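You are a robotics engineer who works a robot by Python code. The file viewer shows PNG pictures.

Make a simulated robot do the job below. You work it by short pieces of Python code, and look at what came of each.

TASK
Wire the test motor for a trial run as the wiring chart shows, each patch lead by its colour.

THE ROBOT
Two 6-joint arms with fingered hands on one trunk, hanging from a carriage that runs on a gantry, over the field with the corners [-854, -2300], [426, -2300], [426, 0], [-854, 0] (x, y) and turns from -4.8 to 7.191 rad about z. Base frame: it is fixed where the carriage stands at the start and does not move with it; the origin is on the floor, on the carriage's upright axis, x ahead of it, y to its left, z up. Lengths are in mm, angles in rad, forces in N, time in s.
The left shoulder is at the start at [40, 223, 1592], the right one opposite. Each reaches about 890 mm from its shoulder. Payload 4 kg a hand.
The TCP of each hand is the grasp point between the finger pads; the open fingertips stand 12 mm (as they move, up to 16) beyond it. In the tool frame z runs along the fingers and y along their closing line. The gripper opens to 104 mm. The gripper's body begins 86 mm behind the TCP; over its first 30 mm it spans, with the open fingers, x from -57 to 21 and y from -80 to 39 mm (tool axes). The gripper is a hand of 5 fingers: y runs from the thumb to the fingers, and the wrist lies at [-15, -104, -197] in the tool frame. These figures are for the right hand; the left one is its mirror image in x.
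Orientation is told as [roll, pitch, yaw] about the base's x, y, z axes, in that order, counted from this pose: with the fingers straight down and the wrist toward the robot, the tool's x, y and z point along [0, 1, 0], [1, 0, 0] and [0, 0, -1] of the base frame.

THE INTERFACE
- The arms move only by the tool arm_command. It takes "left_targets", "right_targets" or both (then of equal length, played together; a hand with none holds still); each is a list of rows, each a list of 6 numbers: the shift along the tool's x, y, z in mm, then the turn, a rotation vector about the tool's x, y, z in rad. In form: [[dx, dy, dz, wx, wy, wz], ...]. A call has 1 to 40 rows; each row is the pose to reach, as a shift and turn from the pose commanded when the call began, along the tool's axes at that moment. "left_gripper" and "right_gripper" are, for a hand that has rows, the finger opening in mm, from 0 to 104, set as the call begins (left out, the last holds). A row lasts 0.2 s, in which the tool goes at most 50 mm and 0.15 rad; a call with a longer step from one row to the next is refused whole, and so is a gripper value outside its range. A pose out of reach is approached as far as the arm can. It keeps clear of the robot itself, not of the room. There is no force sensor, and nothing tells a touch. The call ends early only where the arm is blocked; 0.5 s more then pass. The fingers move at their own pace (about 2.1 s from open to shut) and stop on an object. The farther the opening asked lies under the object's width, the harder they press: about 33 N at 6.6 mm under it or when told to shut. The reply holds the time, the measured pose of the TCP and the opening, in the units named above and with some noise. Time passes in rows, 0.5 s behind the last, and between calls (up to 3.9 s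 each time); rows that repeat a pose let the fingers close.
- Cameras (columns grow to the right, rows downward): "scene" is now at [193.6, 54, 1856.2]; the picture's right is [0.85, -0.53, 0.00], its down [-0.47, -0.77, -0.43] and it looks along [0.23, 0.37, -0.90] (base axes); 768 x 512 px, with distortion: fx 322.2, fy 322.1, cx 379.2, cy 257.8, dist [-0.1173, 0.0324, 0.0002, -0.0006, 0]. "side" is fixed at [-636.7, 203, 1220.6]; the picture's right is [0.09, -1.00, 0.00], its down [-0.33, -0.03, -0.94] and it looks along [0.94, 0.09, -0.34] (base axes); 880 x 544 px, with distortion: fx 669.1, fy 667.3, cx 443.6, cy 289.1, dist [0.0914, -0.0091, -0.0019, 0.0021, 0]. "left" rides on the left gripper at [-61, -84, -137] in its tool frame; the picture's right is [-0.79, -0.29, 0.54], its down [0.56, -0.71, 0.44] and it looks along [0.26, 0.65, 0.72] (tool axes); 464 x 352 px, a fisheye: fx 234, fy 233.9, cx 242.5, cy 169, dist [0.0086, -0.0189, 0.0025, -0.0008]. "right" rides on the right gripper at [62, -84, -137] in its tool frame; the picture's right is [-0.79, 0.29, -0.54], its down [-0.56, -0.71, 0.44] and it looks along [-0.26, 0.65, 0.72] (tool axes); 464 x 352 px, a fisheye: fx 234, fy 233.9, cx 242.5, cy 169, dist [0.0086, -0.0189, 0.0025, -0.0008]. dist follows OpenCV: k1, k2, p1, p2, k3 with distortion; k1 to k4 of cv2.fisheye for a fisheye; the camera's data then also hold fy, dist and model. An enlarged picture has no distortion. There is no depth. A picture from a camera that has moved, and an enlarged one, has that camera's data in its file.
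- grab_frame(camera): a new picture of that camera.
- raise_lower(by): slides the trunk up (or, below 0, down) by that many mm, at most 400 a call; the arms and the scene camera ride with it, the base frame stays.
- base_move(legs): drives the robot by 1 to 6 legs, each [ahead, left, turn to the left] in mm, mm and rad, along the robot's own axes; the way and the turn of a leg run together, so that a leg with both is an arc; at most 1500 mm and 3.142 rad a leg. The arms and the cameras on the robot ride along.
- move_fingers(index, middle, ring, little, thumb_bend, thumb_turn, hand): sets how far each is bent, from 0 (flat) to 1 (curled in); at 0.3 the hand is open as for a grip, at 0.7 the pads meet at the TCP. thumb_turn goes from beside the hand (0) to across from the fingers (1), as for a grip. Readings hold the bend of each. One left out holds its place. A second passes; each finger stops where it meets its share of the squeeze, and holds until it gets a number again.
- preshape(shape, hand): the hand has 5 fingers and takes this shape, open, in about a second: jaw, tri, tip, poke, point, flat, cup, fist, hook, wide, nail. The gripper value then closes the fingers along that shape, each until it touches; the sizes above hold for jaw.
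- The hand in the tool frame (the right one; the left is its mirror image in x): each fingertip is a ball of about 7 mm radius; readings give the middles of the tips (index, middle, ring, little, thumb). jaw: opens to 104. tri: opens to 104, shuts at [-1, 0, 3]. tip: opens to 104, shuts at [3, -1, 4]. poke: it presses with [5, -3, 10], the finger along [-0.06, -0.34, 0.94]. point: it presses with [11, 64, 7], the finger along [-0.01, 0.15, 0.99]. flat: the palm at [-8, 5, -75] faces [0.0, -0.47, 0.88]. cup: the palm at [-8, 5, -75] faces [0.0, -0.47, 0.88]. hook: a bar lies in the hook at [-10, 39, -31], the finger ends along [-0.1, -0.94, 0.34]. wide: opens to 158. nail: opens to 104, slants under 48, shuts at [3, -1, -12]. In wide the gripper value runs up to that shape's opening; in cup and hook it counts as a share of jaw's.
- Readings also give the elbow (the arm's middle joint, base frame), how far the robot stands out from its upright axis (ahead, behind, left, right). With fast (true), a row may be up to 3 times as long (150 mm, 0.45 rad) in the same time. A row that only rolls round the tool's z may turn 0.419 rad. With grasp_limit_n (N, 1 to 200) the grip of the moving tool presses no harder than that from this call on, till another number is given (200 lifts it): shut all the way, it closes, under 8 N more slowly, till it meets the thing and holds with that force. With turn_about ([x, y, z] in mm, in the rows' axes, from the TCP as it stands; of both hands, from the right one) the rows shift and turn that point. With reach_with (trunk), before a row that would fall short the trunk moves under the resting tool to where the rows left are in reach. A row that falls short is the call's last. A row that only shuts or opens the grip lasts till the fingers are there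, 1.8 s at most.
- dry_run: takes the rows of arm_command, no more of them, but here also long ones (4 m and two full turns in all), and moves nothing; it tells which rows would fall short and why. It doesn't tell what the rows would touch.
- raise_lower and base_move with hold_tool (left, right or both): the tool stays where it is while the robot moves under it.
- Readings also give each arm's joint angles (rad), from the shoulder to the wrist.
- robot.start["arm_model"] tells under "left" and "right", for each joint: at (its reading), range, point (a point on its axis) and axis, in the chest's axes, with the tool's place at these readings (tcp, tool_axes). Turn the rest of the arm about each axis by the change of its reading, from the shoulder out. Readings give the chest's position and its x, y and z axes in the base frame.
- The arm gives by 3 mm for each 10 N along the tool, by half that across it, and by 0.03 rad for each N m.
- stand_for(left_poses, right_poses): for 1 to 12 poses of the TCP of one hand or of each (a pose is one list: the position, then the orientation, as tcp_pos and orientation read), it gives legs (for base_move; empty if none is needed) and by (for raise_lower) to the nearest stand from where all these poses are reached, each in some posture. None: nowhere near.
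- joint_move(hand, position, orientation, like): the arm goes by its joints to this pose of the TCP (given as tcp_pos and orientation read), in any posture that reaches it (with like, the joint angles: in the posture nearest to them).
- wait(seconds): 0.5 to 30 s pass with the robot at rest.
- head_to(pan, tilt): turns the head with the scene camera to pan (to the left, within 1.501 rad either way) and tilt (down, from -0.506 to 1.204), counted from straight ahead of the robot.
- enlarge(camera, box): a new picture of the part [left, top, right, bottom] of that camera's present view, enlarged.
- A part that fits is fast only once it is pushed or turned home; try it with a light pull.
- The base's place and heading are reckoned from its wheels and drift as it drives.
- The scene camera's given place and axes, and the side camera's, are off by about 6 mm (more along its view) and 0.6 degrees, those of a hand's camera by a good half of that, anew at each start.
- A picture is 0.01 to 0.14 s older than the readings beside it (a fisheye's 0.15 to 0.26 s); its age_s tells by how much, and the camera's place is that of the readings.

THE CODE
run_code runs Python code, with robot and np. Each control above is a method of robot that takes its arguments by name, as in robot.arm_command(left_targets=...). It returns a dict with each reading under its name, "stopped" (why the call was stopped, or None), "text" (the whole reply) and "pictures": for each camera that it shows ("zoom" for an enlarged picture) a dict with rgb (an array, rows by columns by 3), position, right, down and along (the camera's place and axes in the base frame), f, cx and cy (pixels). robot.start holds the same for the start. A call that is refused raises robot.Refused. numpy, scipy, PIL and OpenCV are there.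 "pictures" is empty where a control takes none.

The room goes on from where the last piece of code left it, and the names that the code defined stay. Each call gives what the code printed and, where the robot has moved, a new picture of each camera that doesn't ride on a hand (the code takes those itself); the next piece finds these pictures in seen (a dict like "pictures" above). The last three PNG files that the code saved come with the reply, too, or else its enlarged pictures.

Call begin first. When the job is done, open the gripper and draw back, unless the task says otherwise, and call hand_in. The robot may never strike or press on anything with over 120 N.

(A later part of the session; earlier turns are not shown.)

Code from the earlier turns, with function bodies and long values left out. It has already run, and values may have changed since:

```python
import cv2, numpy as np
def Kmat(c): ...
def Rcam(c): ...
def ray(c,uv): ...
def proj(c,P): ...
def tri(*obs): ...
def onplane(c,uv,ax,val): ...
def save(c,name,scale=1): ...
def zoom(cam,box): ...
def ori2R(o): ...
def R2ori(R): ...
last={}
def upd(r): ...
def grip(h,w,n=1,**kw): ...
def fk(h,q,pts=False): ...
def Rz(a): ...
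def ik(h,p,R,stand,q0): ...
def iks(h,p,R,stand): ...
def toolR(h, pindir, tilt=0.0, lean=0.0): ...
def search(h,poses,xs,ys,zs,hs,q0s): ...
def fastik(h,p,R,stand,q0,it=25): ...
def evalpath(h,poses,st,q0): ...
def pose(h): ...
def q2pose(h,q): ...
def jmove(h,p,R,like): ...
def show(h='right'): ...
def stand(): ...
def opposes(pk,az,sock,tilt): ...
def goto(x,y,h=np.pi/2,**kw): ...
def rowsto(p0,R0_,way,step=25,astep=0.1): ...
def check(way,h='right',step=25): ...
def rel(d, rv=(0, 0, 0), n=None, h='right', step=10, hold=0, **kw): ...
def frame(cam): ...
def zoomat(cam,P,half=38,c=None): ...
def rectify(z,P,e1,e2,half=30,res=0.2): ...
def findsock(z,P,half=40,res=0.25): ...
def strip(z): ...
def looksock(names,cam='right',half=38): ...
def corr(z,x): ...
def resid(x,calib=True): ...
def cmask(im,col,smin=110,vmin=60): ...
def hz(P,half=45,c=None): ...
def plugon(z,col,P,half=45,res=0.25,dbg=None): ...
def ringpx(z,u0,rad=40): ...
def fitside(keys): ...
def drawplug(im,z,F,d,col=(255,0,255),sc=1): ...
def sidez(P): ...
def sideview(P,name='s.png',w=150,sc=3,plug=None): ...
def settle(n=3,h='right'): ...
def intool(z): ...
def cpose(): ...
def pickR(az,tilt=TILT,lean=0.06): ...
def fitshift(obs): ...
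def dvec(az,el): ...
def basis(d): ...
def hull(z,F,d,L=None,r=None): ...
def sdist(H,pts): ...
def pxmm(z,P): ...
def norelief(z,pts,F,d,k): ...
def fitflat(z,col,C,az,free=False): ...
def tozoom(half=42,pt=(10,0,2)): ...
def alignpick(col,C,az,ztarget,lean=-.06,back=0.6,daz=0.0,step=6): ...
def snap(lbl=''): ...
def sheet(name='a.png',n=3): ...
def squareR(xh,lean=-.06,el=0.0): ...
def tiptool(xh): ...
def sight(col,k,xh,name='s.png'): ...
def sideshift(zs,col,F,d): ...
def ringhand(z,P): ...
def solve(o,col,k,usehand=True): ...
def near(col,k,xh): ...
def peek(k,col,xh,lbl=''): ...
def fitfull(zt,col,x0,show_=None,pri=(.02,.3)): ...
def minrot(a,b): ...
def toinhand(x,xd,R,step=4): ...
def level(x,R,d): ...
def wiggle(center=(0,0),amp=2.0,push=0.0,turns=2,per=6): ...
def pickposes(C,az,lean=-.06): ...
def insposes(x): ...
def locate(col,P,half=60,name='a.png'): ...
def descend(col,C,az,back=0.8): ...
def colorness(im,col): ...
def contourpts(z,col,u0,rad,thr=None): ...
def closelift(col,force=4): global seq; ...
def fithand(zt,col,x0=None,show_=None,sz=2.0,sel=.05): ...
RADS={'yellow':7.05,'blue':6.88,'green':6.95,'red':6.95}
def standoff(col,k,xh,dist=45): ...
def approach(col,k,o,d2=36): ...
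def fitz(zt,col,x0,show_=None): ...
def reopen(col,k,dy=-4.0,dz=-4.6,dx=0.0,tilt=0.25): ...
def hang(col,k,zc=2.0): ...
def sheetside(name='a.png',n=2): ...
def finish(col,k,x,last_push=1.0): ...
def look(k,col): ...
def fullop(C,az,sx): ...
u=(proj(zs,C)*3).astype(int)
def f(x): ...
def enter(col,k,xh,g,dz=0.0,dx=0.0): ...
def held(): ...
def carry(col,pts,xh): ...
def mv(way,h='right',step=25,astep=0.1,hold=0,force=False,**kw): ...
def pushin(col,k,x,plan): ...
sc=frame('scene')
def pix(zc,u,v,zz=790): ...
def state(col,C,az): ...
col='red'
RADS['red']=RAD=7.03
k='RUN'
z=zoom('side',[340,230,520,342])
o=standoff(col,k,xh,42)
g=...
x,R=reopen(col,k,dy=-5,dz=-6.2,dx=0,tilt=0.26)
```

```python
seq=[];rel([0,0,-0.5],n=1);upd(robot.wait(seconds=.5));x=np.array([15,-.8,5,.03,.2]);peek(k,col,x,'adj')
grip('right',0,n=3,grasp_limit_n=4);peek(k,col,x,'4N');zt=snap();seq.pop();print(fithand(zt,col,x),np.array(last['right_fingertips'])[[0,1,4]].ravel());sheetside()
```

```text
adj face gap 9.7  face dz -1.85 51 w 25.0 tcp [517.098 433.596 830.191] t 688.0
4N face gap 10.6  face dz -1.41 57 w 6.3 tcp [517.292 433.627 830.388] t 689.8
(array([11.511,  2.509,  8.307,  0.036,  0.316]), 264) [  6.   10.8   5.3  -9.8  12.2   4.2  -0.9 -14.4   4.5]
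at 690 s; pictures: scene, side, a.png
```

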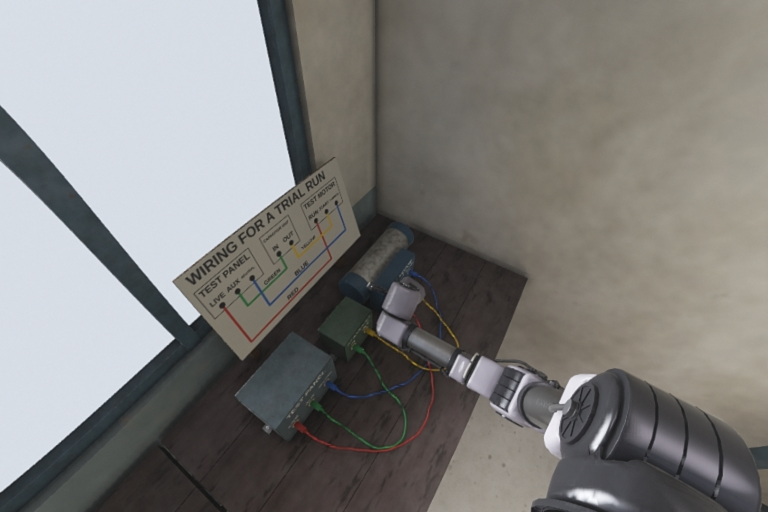

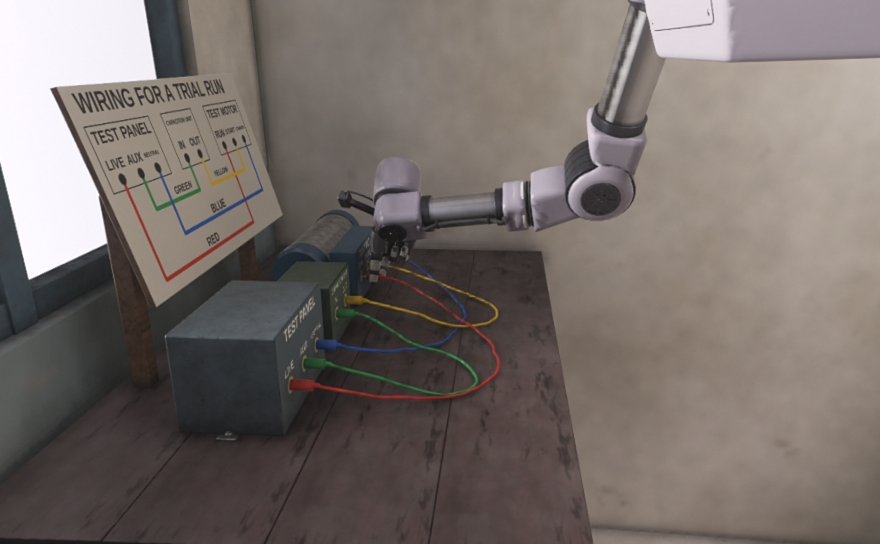

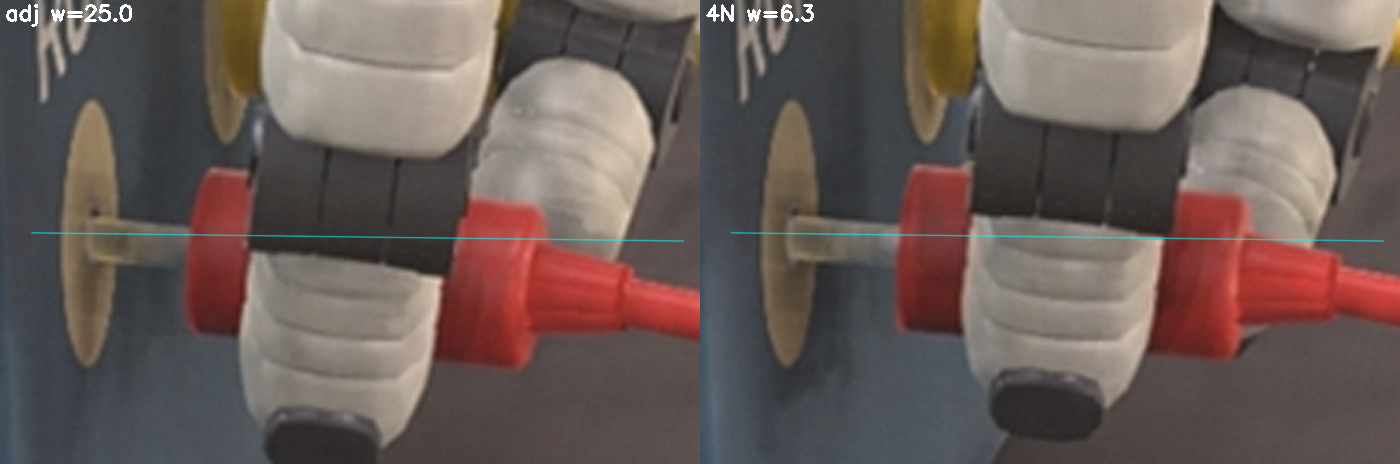

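```python
seq=[];p,R=cpose();level(x,R,[0.03,0.997,0.06]);rel([0,.9,0],n=1);peek(k,col,x,'lev')
grip('right',0,n=1,grasp_limit_n=18);peek(k,col,x,'18N');print(held());sheetside()
```

```text
level [0.848 0.088 1.696] [-0.06  0.    0.03]
lev face gap 10.8  face dz 0.21 70 w 6.3 tcp [517.451 434.967 832.774] t 691.7
18N face gap 11.0  face dz 0.66 56 w 6.6 tcp [517.651 435.402 832.484] t 692.4
23.0
at 692 s; pictures: scene, side, a.png
```

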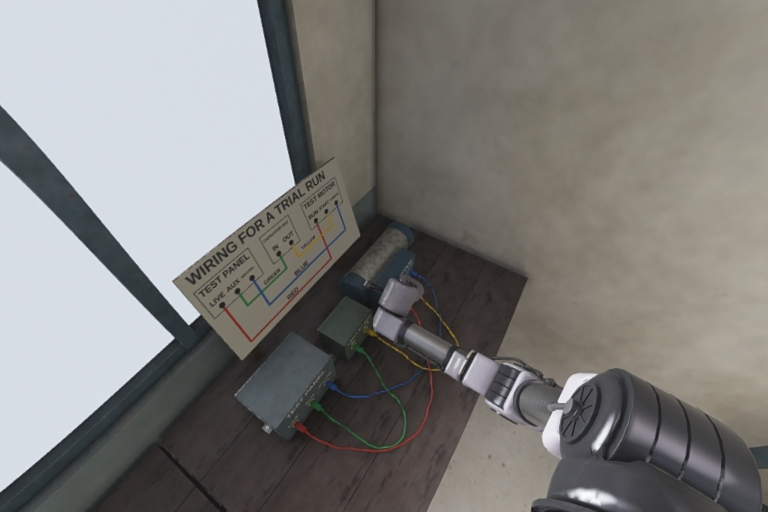

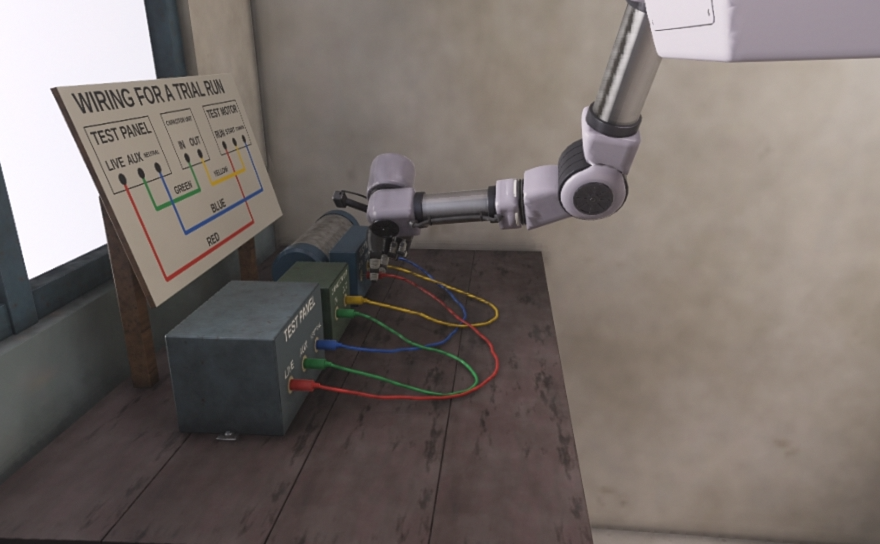

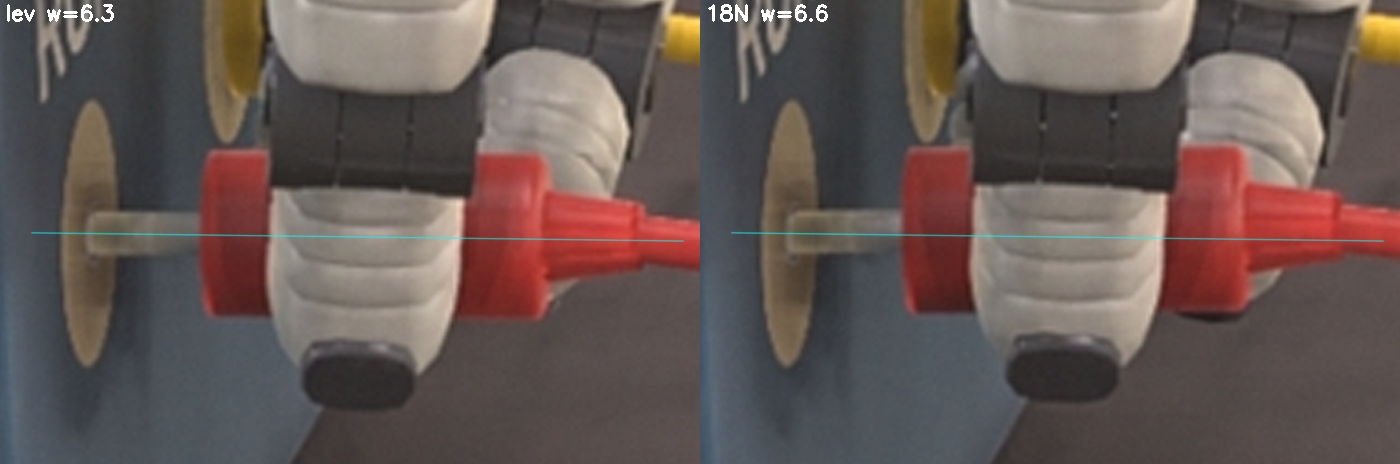

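```python
seq=[];g=pushin(col,k,x,[((-.4,-.3),1.0,6),((-.5,.3),1.5,5),((-.4,.5),2.0,3),((-.4,.3),2.0,2),((-.2,.2),2.0,1.2)]);sheetside()
```

```text
+6 face gap 7.4  face dz 0.12 60 w 6.1 tcp [516.902 437.332 833.566] t 693.9
+11 face gap 5.2  face dz -0.41 51 w 5.5 tcp [518.336 441.445 831.5  ] t 696.6
+14 face gap 4.0  face dz -0.47 52 w 5.8 tcp [517.477 441.927 831.703] t 699.3
+16 face gap 0.1  face dz -0.12 59 w 5.9 tcp [517.335 446.114 832.027] t 702.2
at 702 s; pictures: scene, side, a.png
```

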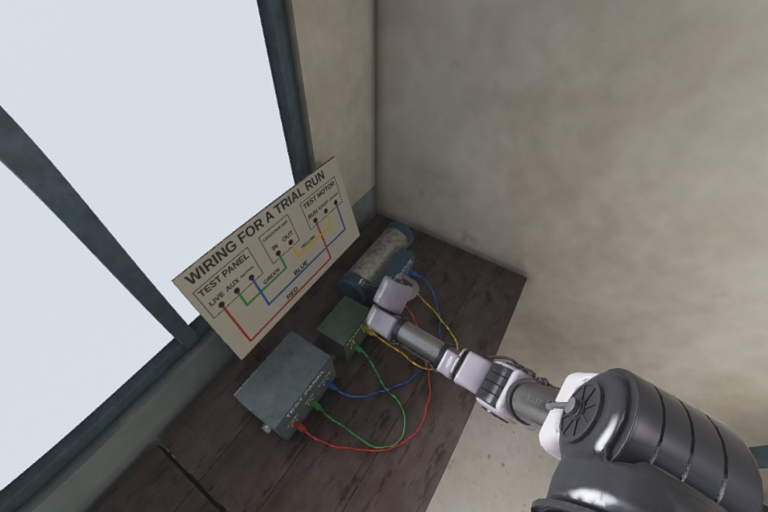

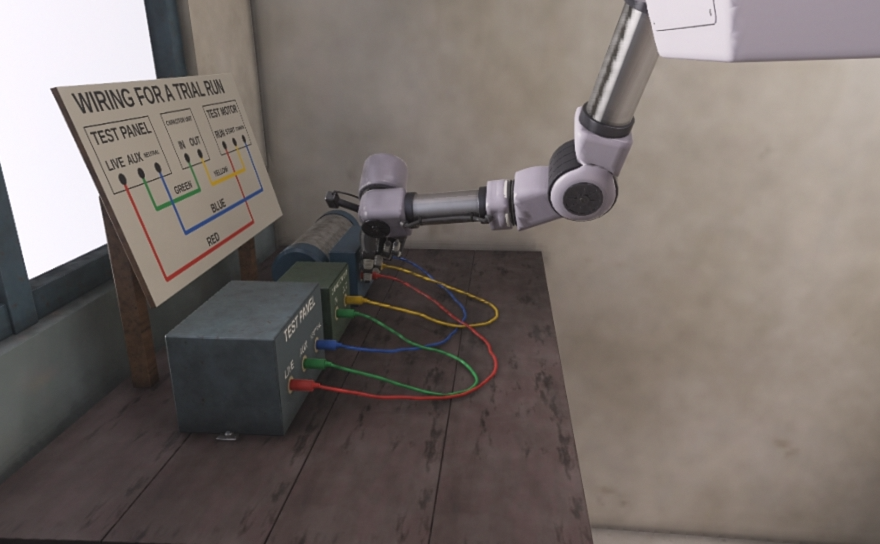

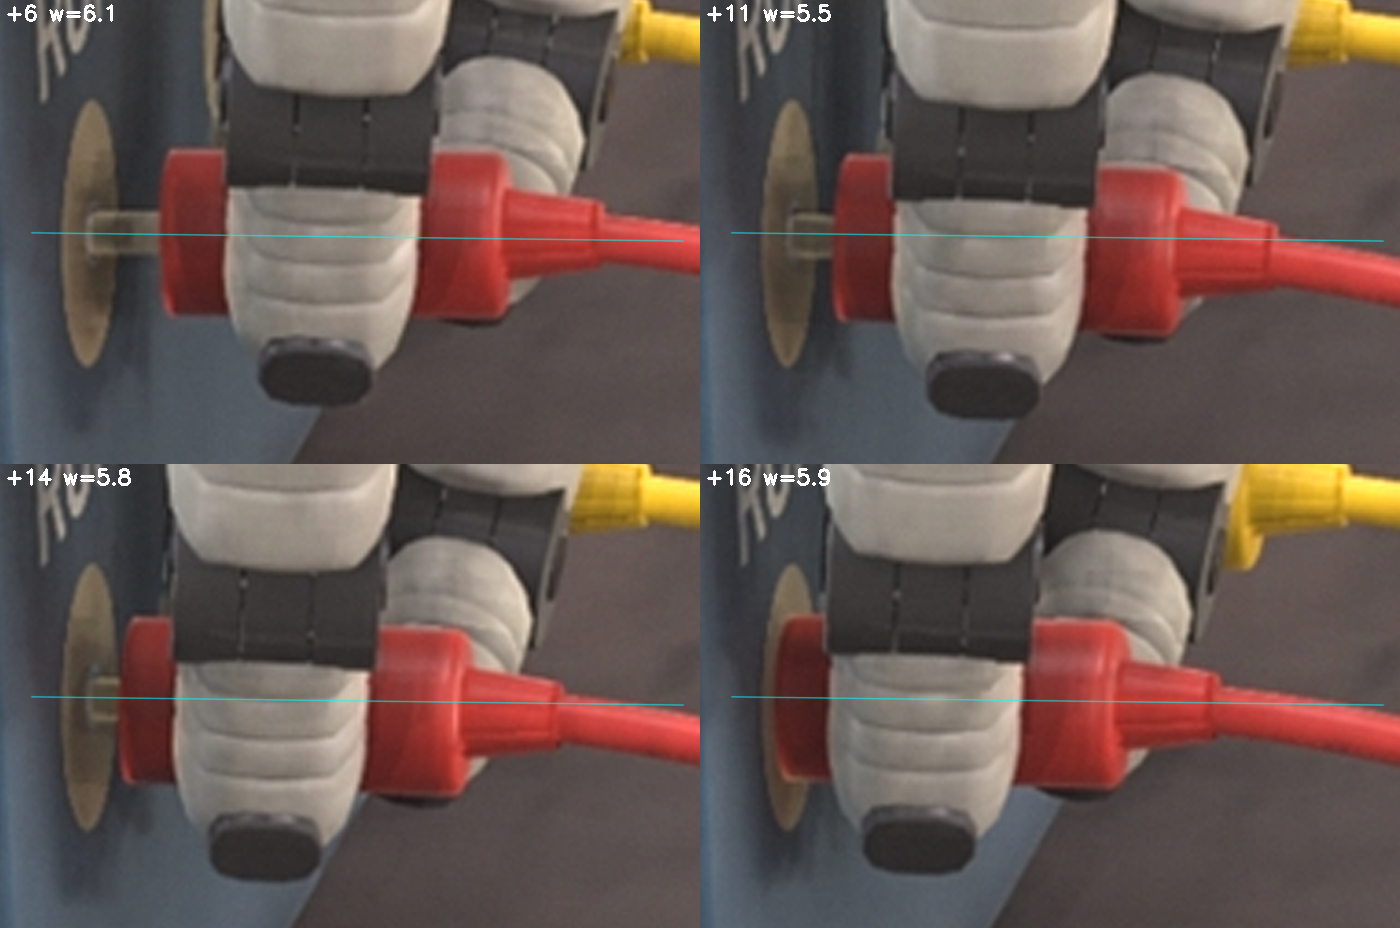

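```python
finish(col,k,x,last_push=0.7)
mv([([520,340,930],toolR('right',np.pi/2,0.2,0))],hold=1)
ALL=[('LIVE','red'),('AUX','green'),('NEU','blue'),('IN','green'),('OUT','yellow'),('RUN','red'),('START','yellow'),('COM','blue')]
def lookall():
    global seq,RAD
    seq=[]
    for k_,c_ in ALL:
        RAD=RADS[c_];look(k_,c_)
    s=[a[60:400,:460] for a in seq];save(np.vstack([np.hstack(s[:4]),np.hstack(s[4:])]),'b.png')
lookall()
```

```text
last face gap 0.1  face dz -0.16 62 w 5.9 tcp [516.694 445.997 832.238] t 703.7
pull face gap 0.0  face dz -0.10 61 w 7.7 tcp [515.469 445.189 832.121] t 706.5
RUN red gap -0.11 dz -0.06 tilt 0.010 165
LIVE red gap 0.05 dz 0.04 tilt 0.021 340
AUX green gap 0.29 dz 0.16 tilt 0.023 293
NEU blue gap 0.33 dz 0.22 tilt 0.016 287
IN green gap 0.20 dz -0.01 tilt 0.016 242
OUT yellow gap -0.11 dz -0.01 tilt 0.013 226
RUN red gap -0.11 dz -0.06 tilt 0.009 170
START yellow gap 0.52 dz -0.21 tilt 0.017 169
COM blue gap 0.46 dz 0.11 tilt 0.017 176
at 713 s; pictures: scene, side, a.png, b.png
```

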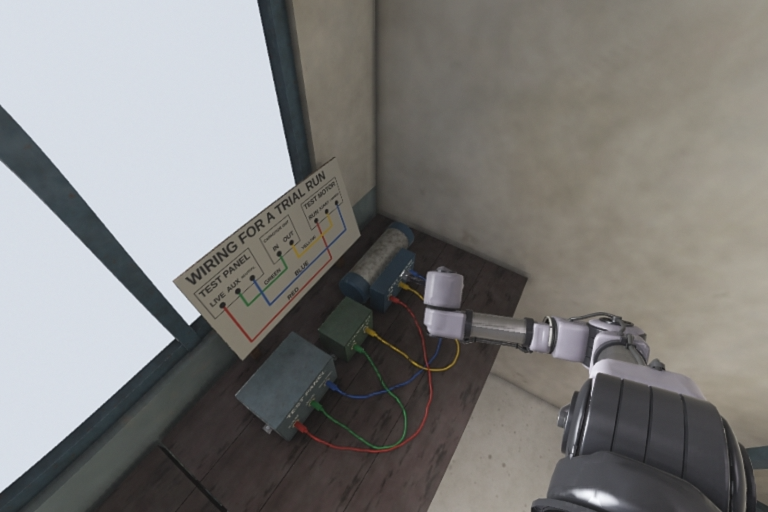

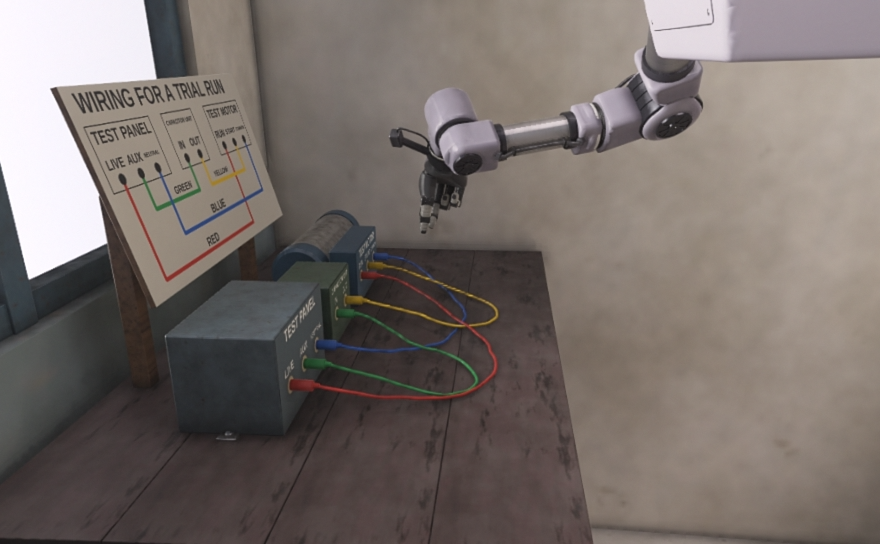

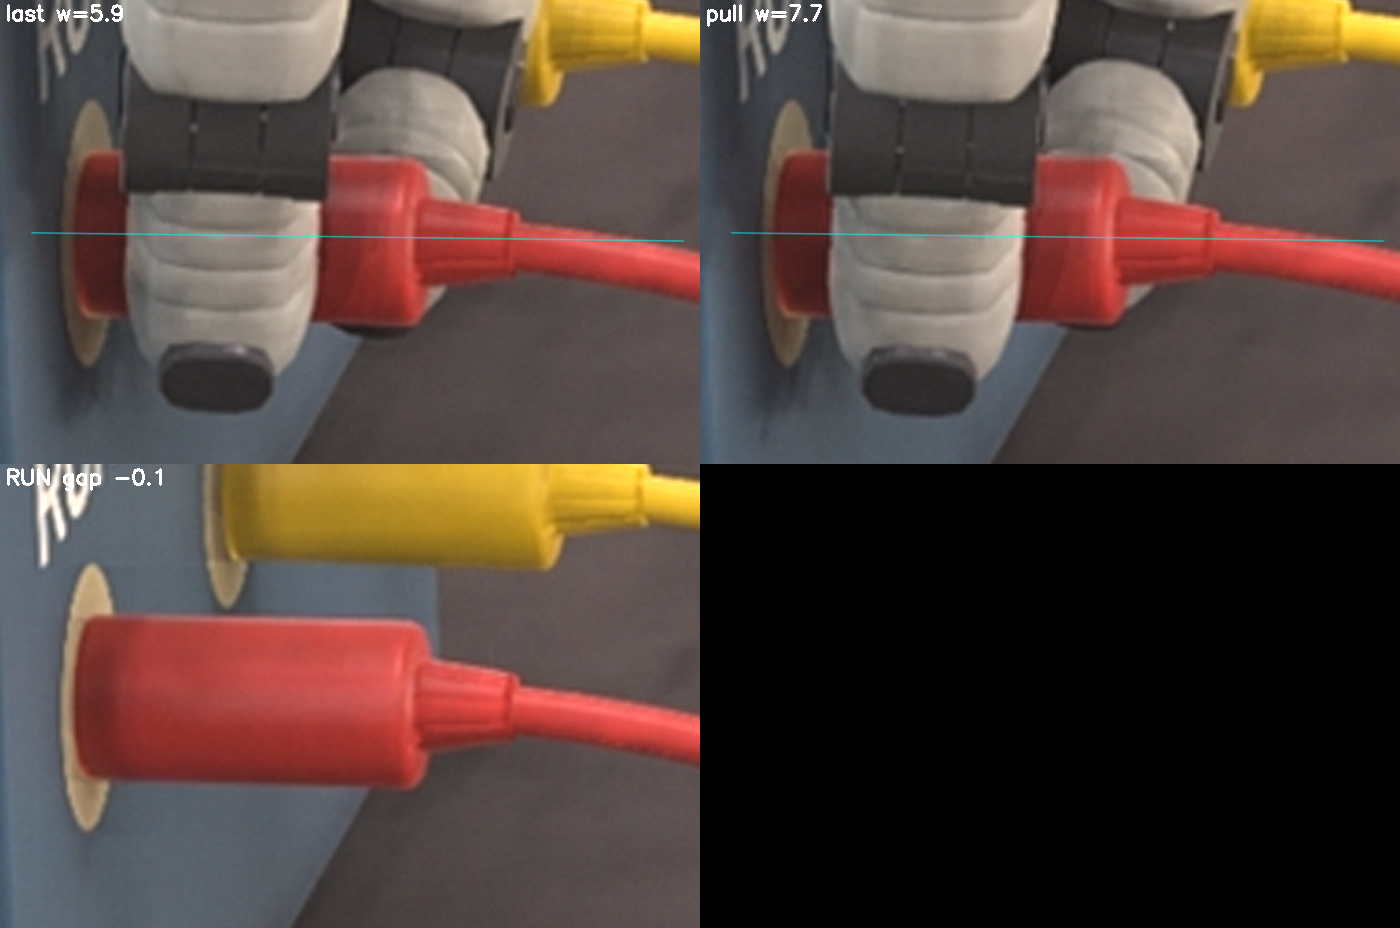

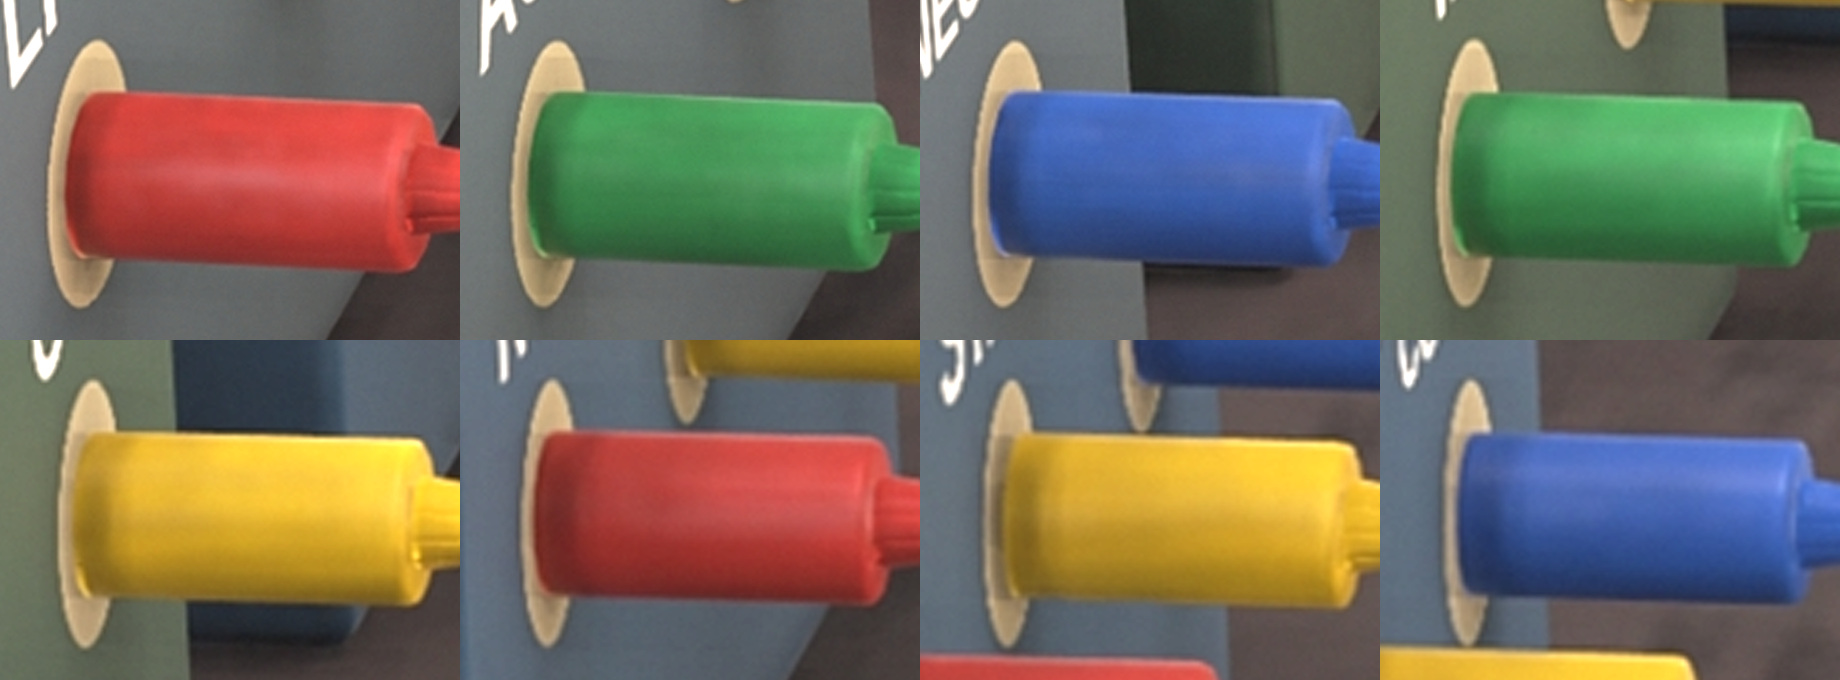

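```python
col='yellow';k='START';RAD=RADS[col];grip('right',27)
Rd=toolR('right',np.pi/2,0.24,0)
way=[([577,425,900],Rd),([577,436,862],Rd),([577,440,845],Rd)];print(check(way));mv(way,step=12,hold=1);upd(robot.wait(seconds=.5))
p,R=cpose();print(p);rel(np.array([577,442.3,833.3])-p,step=4);upd(robot.wait(seconds=.5))
x,R=hang(col,k);print('F.d',x[:3]@dvec(x[3],x[4]))
```

```text
(np.float64(0.5295788607677587), array([-0.331,  0.819,  0.   ,  1.91 ,  0.094, -1.478,  1.943]))
[575.068 440.749 845.362]
hang [ 5.816 -0.36   4.49  -0.037  0.14 ] 261 dir [-0.038  0.995  0.095]
open face gap 5.4  face dz 0.45 25 w 28.3 tcp [578.53  443.649 832.838] t 719.0
F.d 6.3953656758207
at 719 s; pictures: scene, side, b.png, a.png
```

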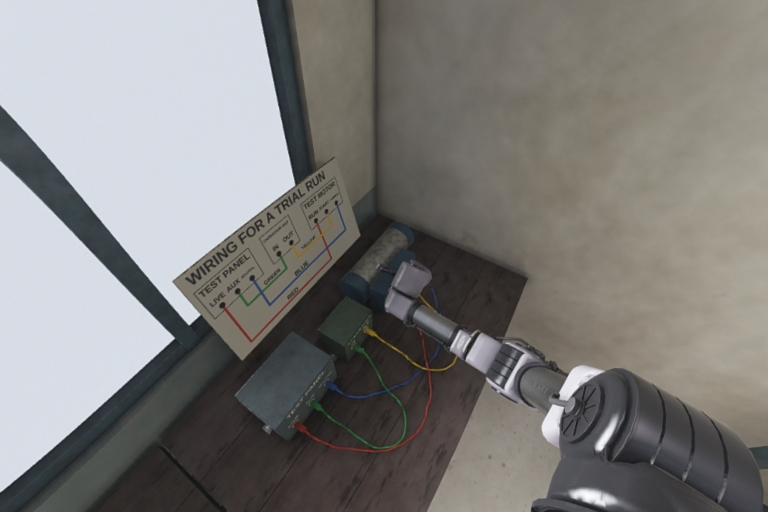

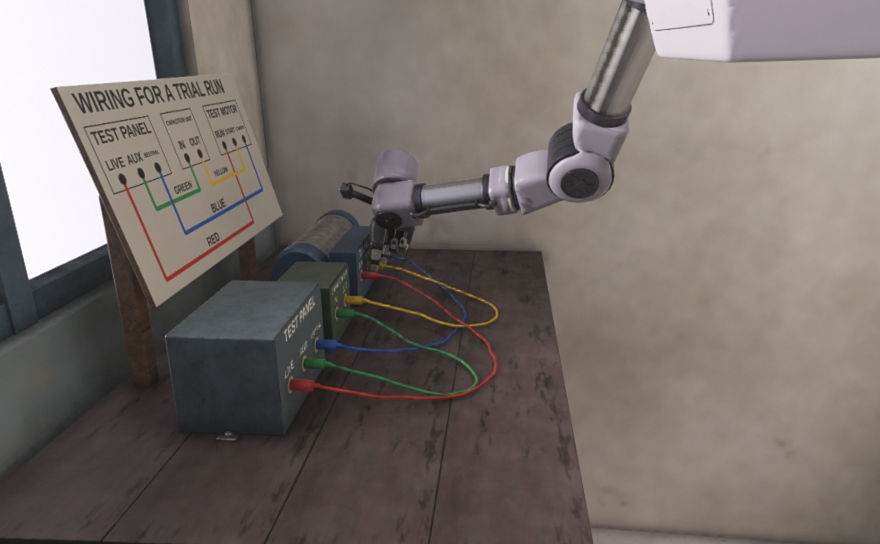

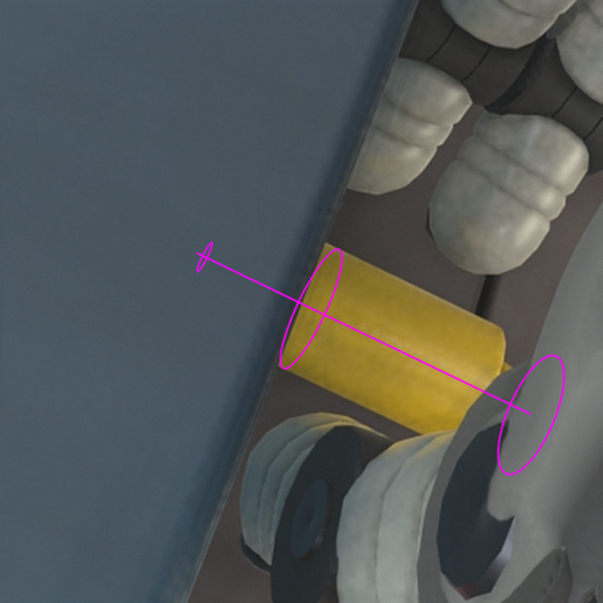

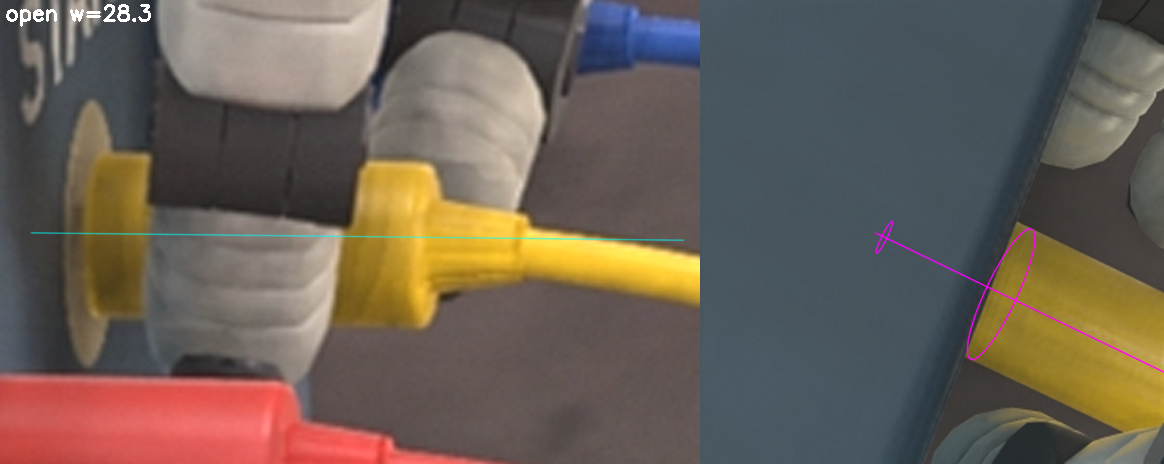

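```python
seq=[];x=np.array([15.2,-.8,5,0,.24])
grip('right',0,n=3,grasp_limit_n=4);peek(k,col,x,'4N')
grip('right',0,n=1,grasp_limit_n=18);peek(k,col,x,'18N');print(held())
wiggle((-.5,.3),1.5,3.5,turns=2);peek(k,col,x,'+3.5')
wiggle((-.3,.3),2.0,2.0,turns=2);peek(k,col,x,'+5.5');sheetside()
```

```text
4N face gap 0.4  face dz -0.37 69 w 7.9 tcp [578.654 443.679 833.148] t 720.9
18N face gap 0.4  face dz -0.30 70 w 7.0 tcp [578.417 443.812 832.818] t 721.6
23.15
+3.5 face gap 0.4  face dz -0.36 69 w 6.3 tcp [577.556 443.282 833.157] t 724.6
+5.5 face gap -0.2  face dz -0.40 68 w 6.6 tcp [578.105 444.183 831.862] t 727.5
at 727 s; pictures: scene, side, a.png
```

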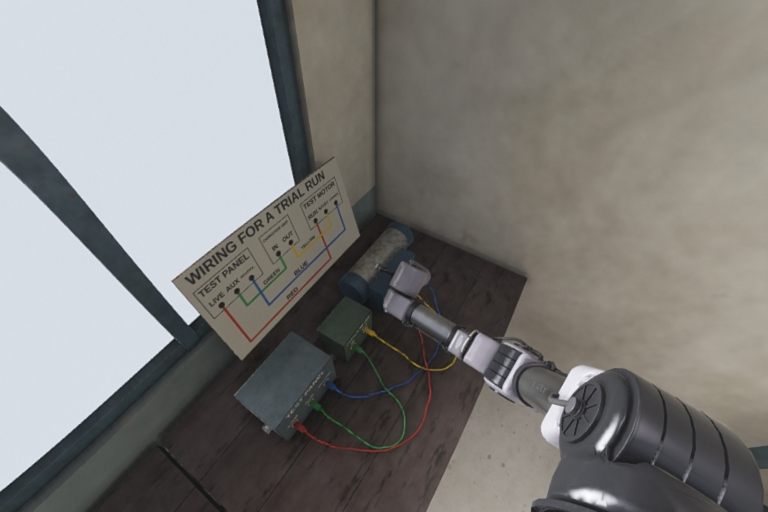

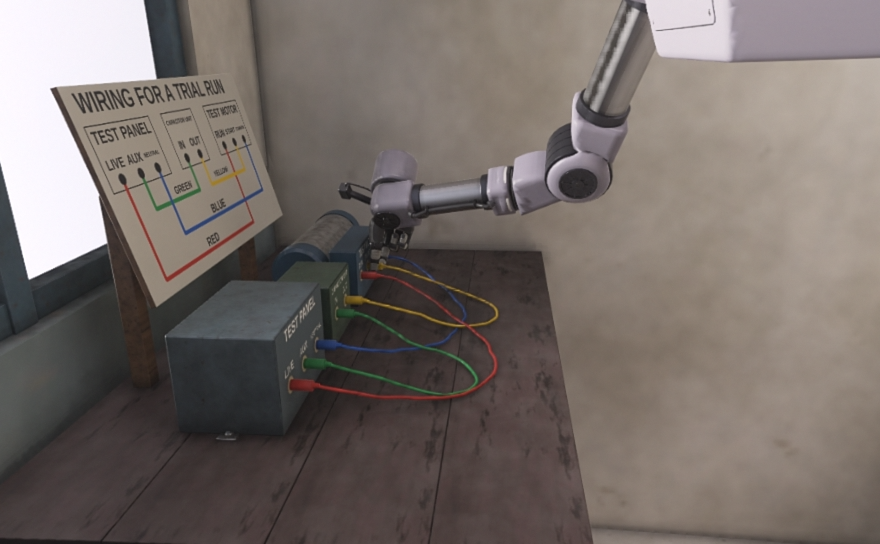

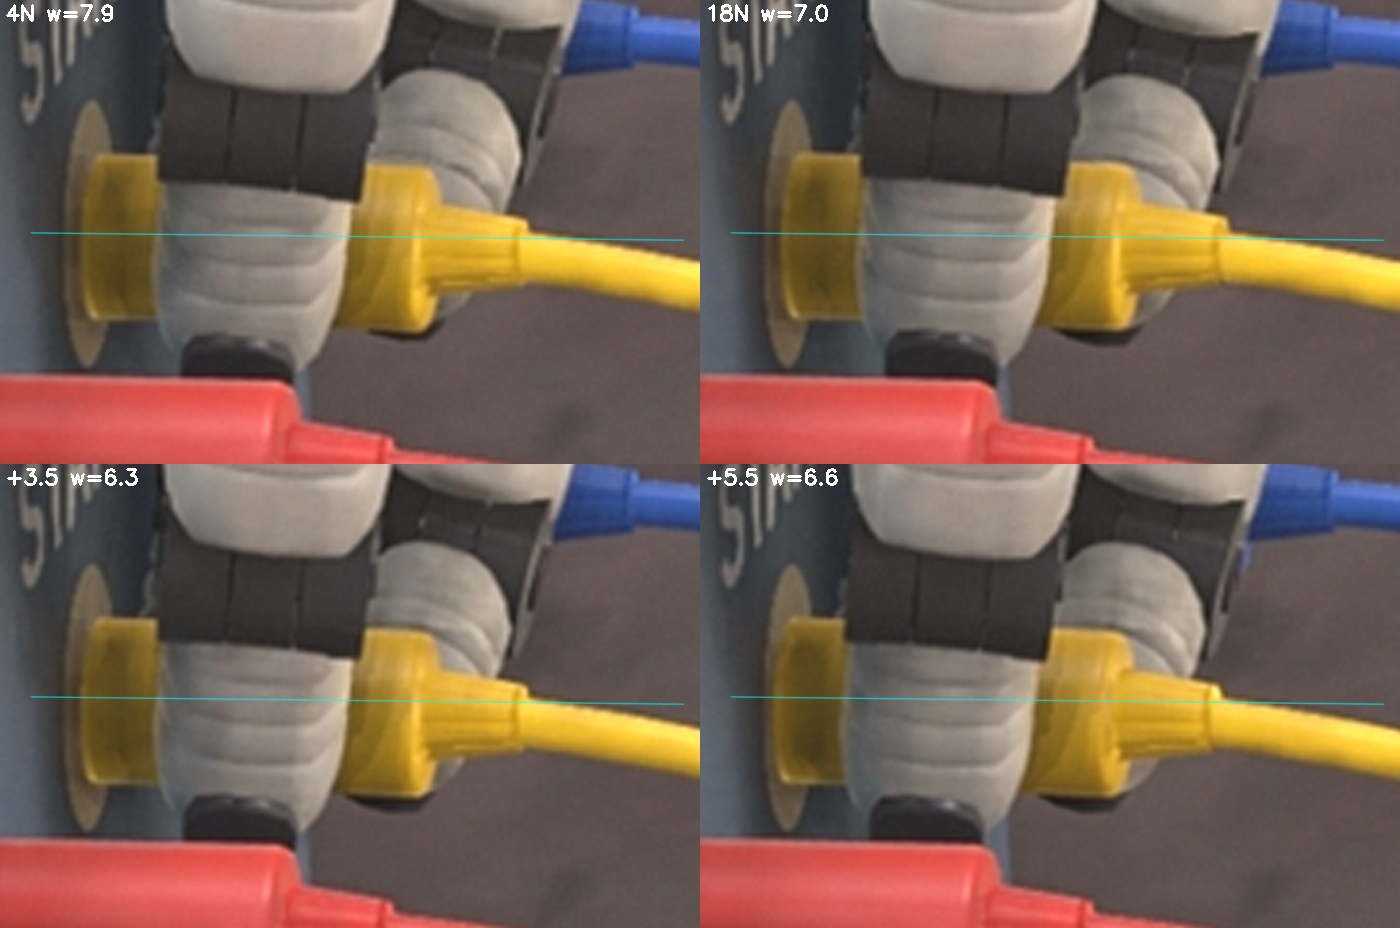

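```python
finish(col,k,x,last_push=0.5)
mv([([540,340,930],toolR('right',np.pi/2,0.2,0))],hold=1)
lookall()
```

```text
last face gap -0.2  face dz -0.42 62 w 7.0 tcp [578.234 444.502 831.512] t 729.1
pull face gap -0.3  face dz -0.13 67 w 8.9 tcp [577.724 442.907 832.944] t 731.7
START yellow gap -0.19 dz -0.11 tilt 0.018 156
LIVE red gap 0.08 dz 0.02 tilt 0.020 334
AUX green gap 0.30 dz 0.15 tilt 0.022 296
NEU blue gap 0.34 dz 0.25 tilt 0.019 284
IN green gap 0.22 dz 0.04 tilt 0.017 244
OUT yellow gap -0.18 dz -0.01 tilt 0.016 217
RUN red gap -0.10 dz -0.05 tilt 0.012 168
START yellow gap -0.16 dz -0.06 tilt 0.019 158
COM blue gap 0.46 dz 0.14 tilt 0.017 180
at 737 s; pictures: scene, side, a.png, b.png
```

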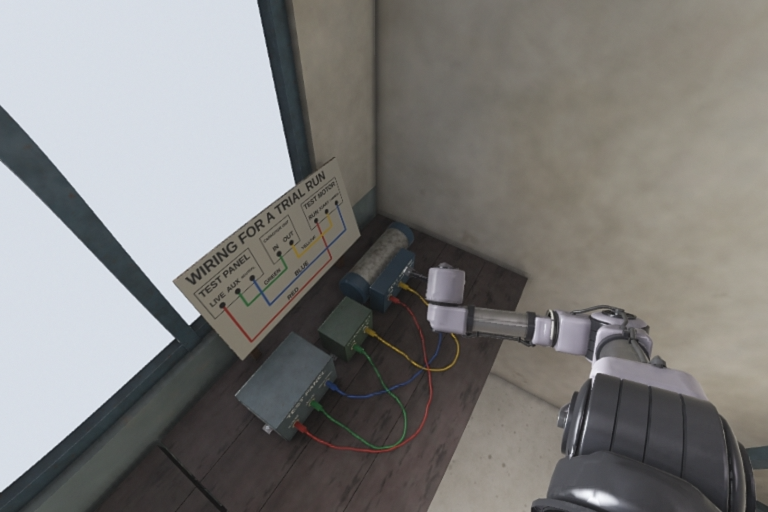

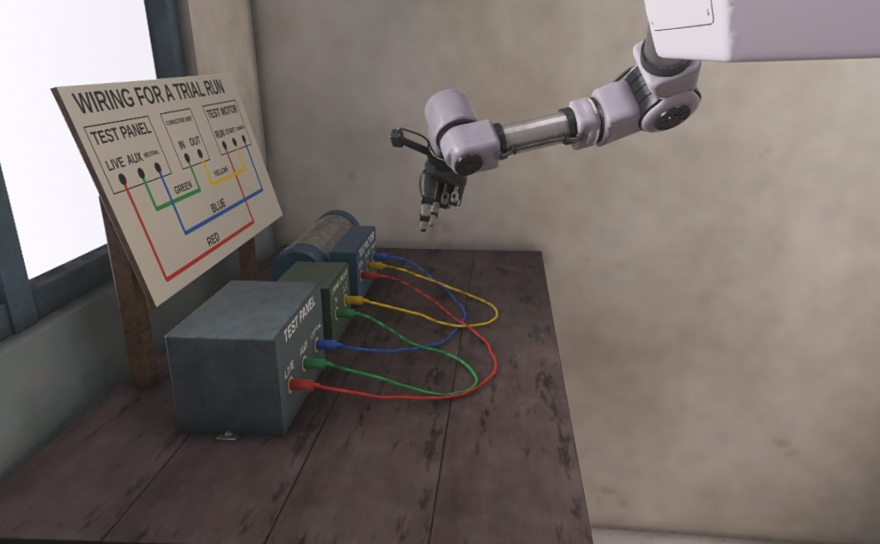

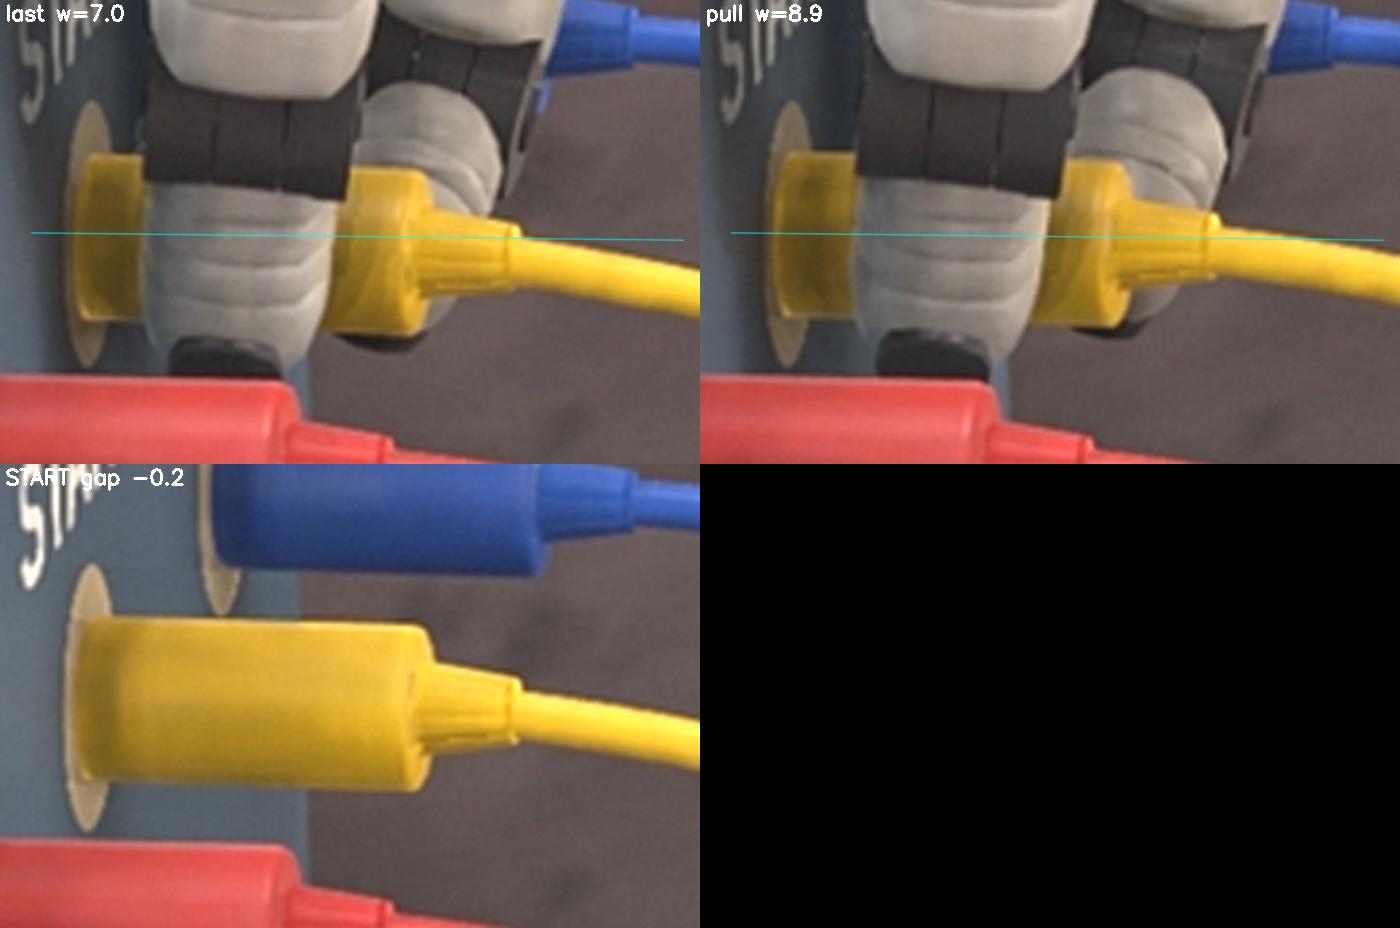

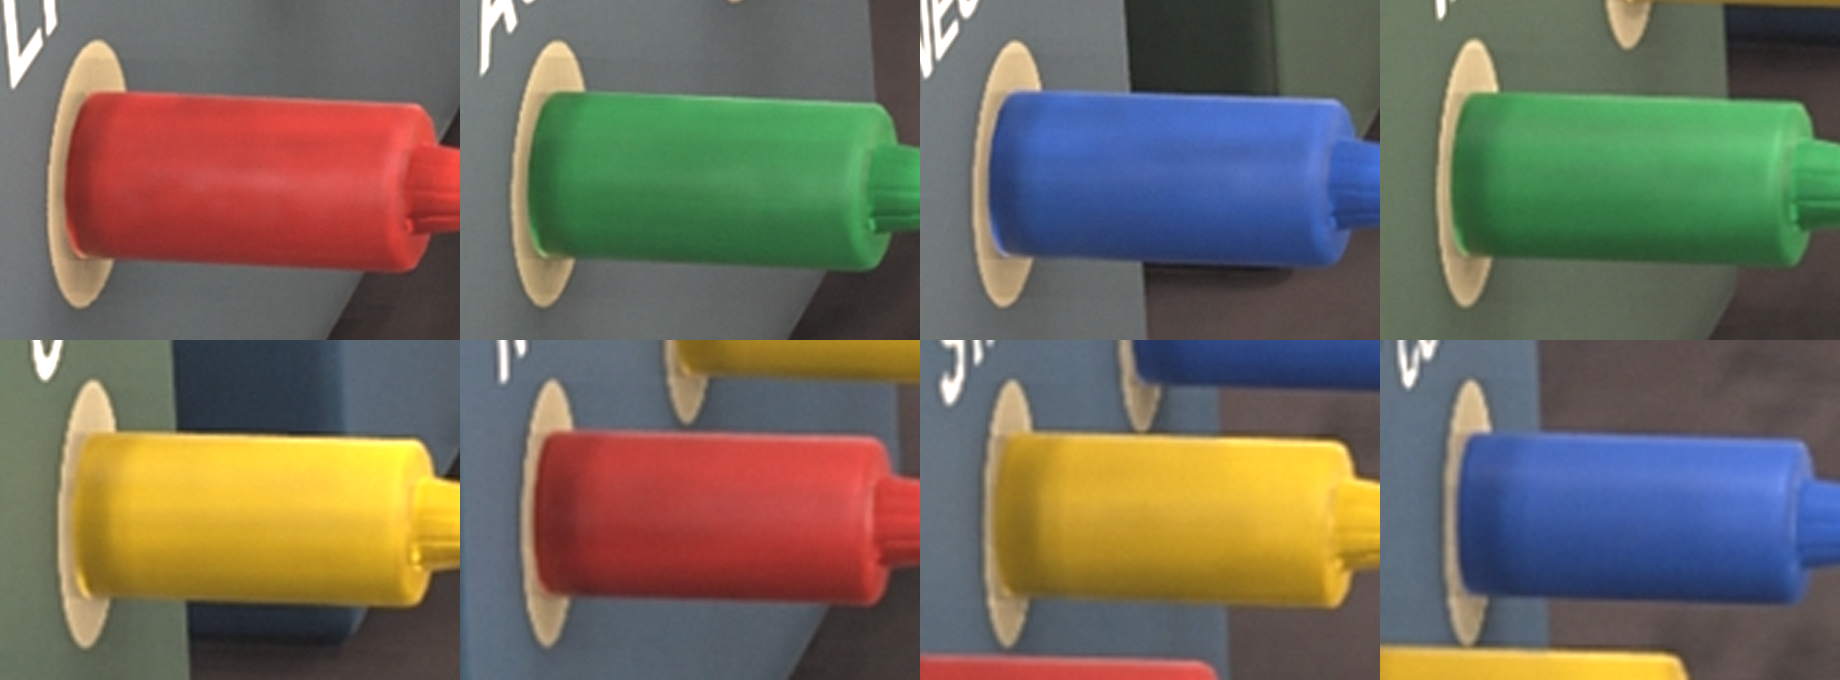

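```python
grip('right',70)
way=[([520,200,935],toolR('right',np.pi/2,0.2,0))];print(check(way));mv(way,hold=1)
upd(robot.raise_lower(by=160));upd(robot.wait(seconds=3));show()
lookall()
z=zoom('side',[40,60,300,320]);save(z,'a.png',1.3)
sc=frame('scene');u=proj(sc,[370,400,830]);z=zoom('scene',[u[0]-135,u[1]-110,u[0]+135,u[1]+110]);save(z,'c.png',1.7)
```

```text
(-9, array([-0.801,  1.246,  0.   ,  2.09 ,  0.228, -1.327,  2.465]))
Traceback (most recent call last):
  File "code168", line 2, in <module>
    way=[([520,200,935],toolR('right',np.pi/2,0.2,0))];print(check(way));mv(way,hold=1)
                                                                         ~~^^^^^^^^^^^^
  File "code90", line 13, in mv
    if m<0.01 and not force: raise Exception(f'joint margin {m} {w}')
                             ^^^^^^^^^^^^^^^^^^^^^^^^^^^^^^^^^^^^^^^^
Exception: joint margin -9 [-0.801  1.246  0.     2.09   0.228 -1.327  2.465]
at 738 s; pictures: scene, side
```

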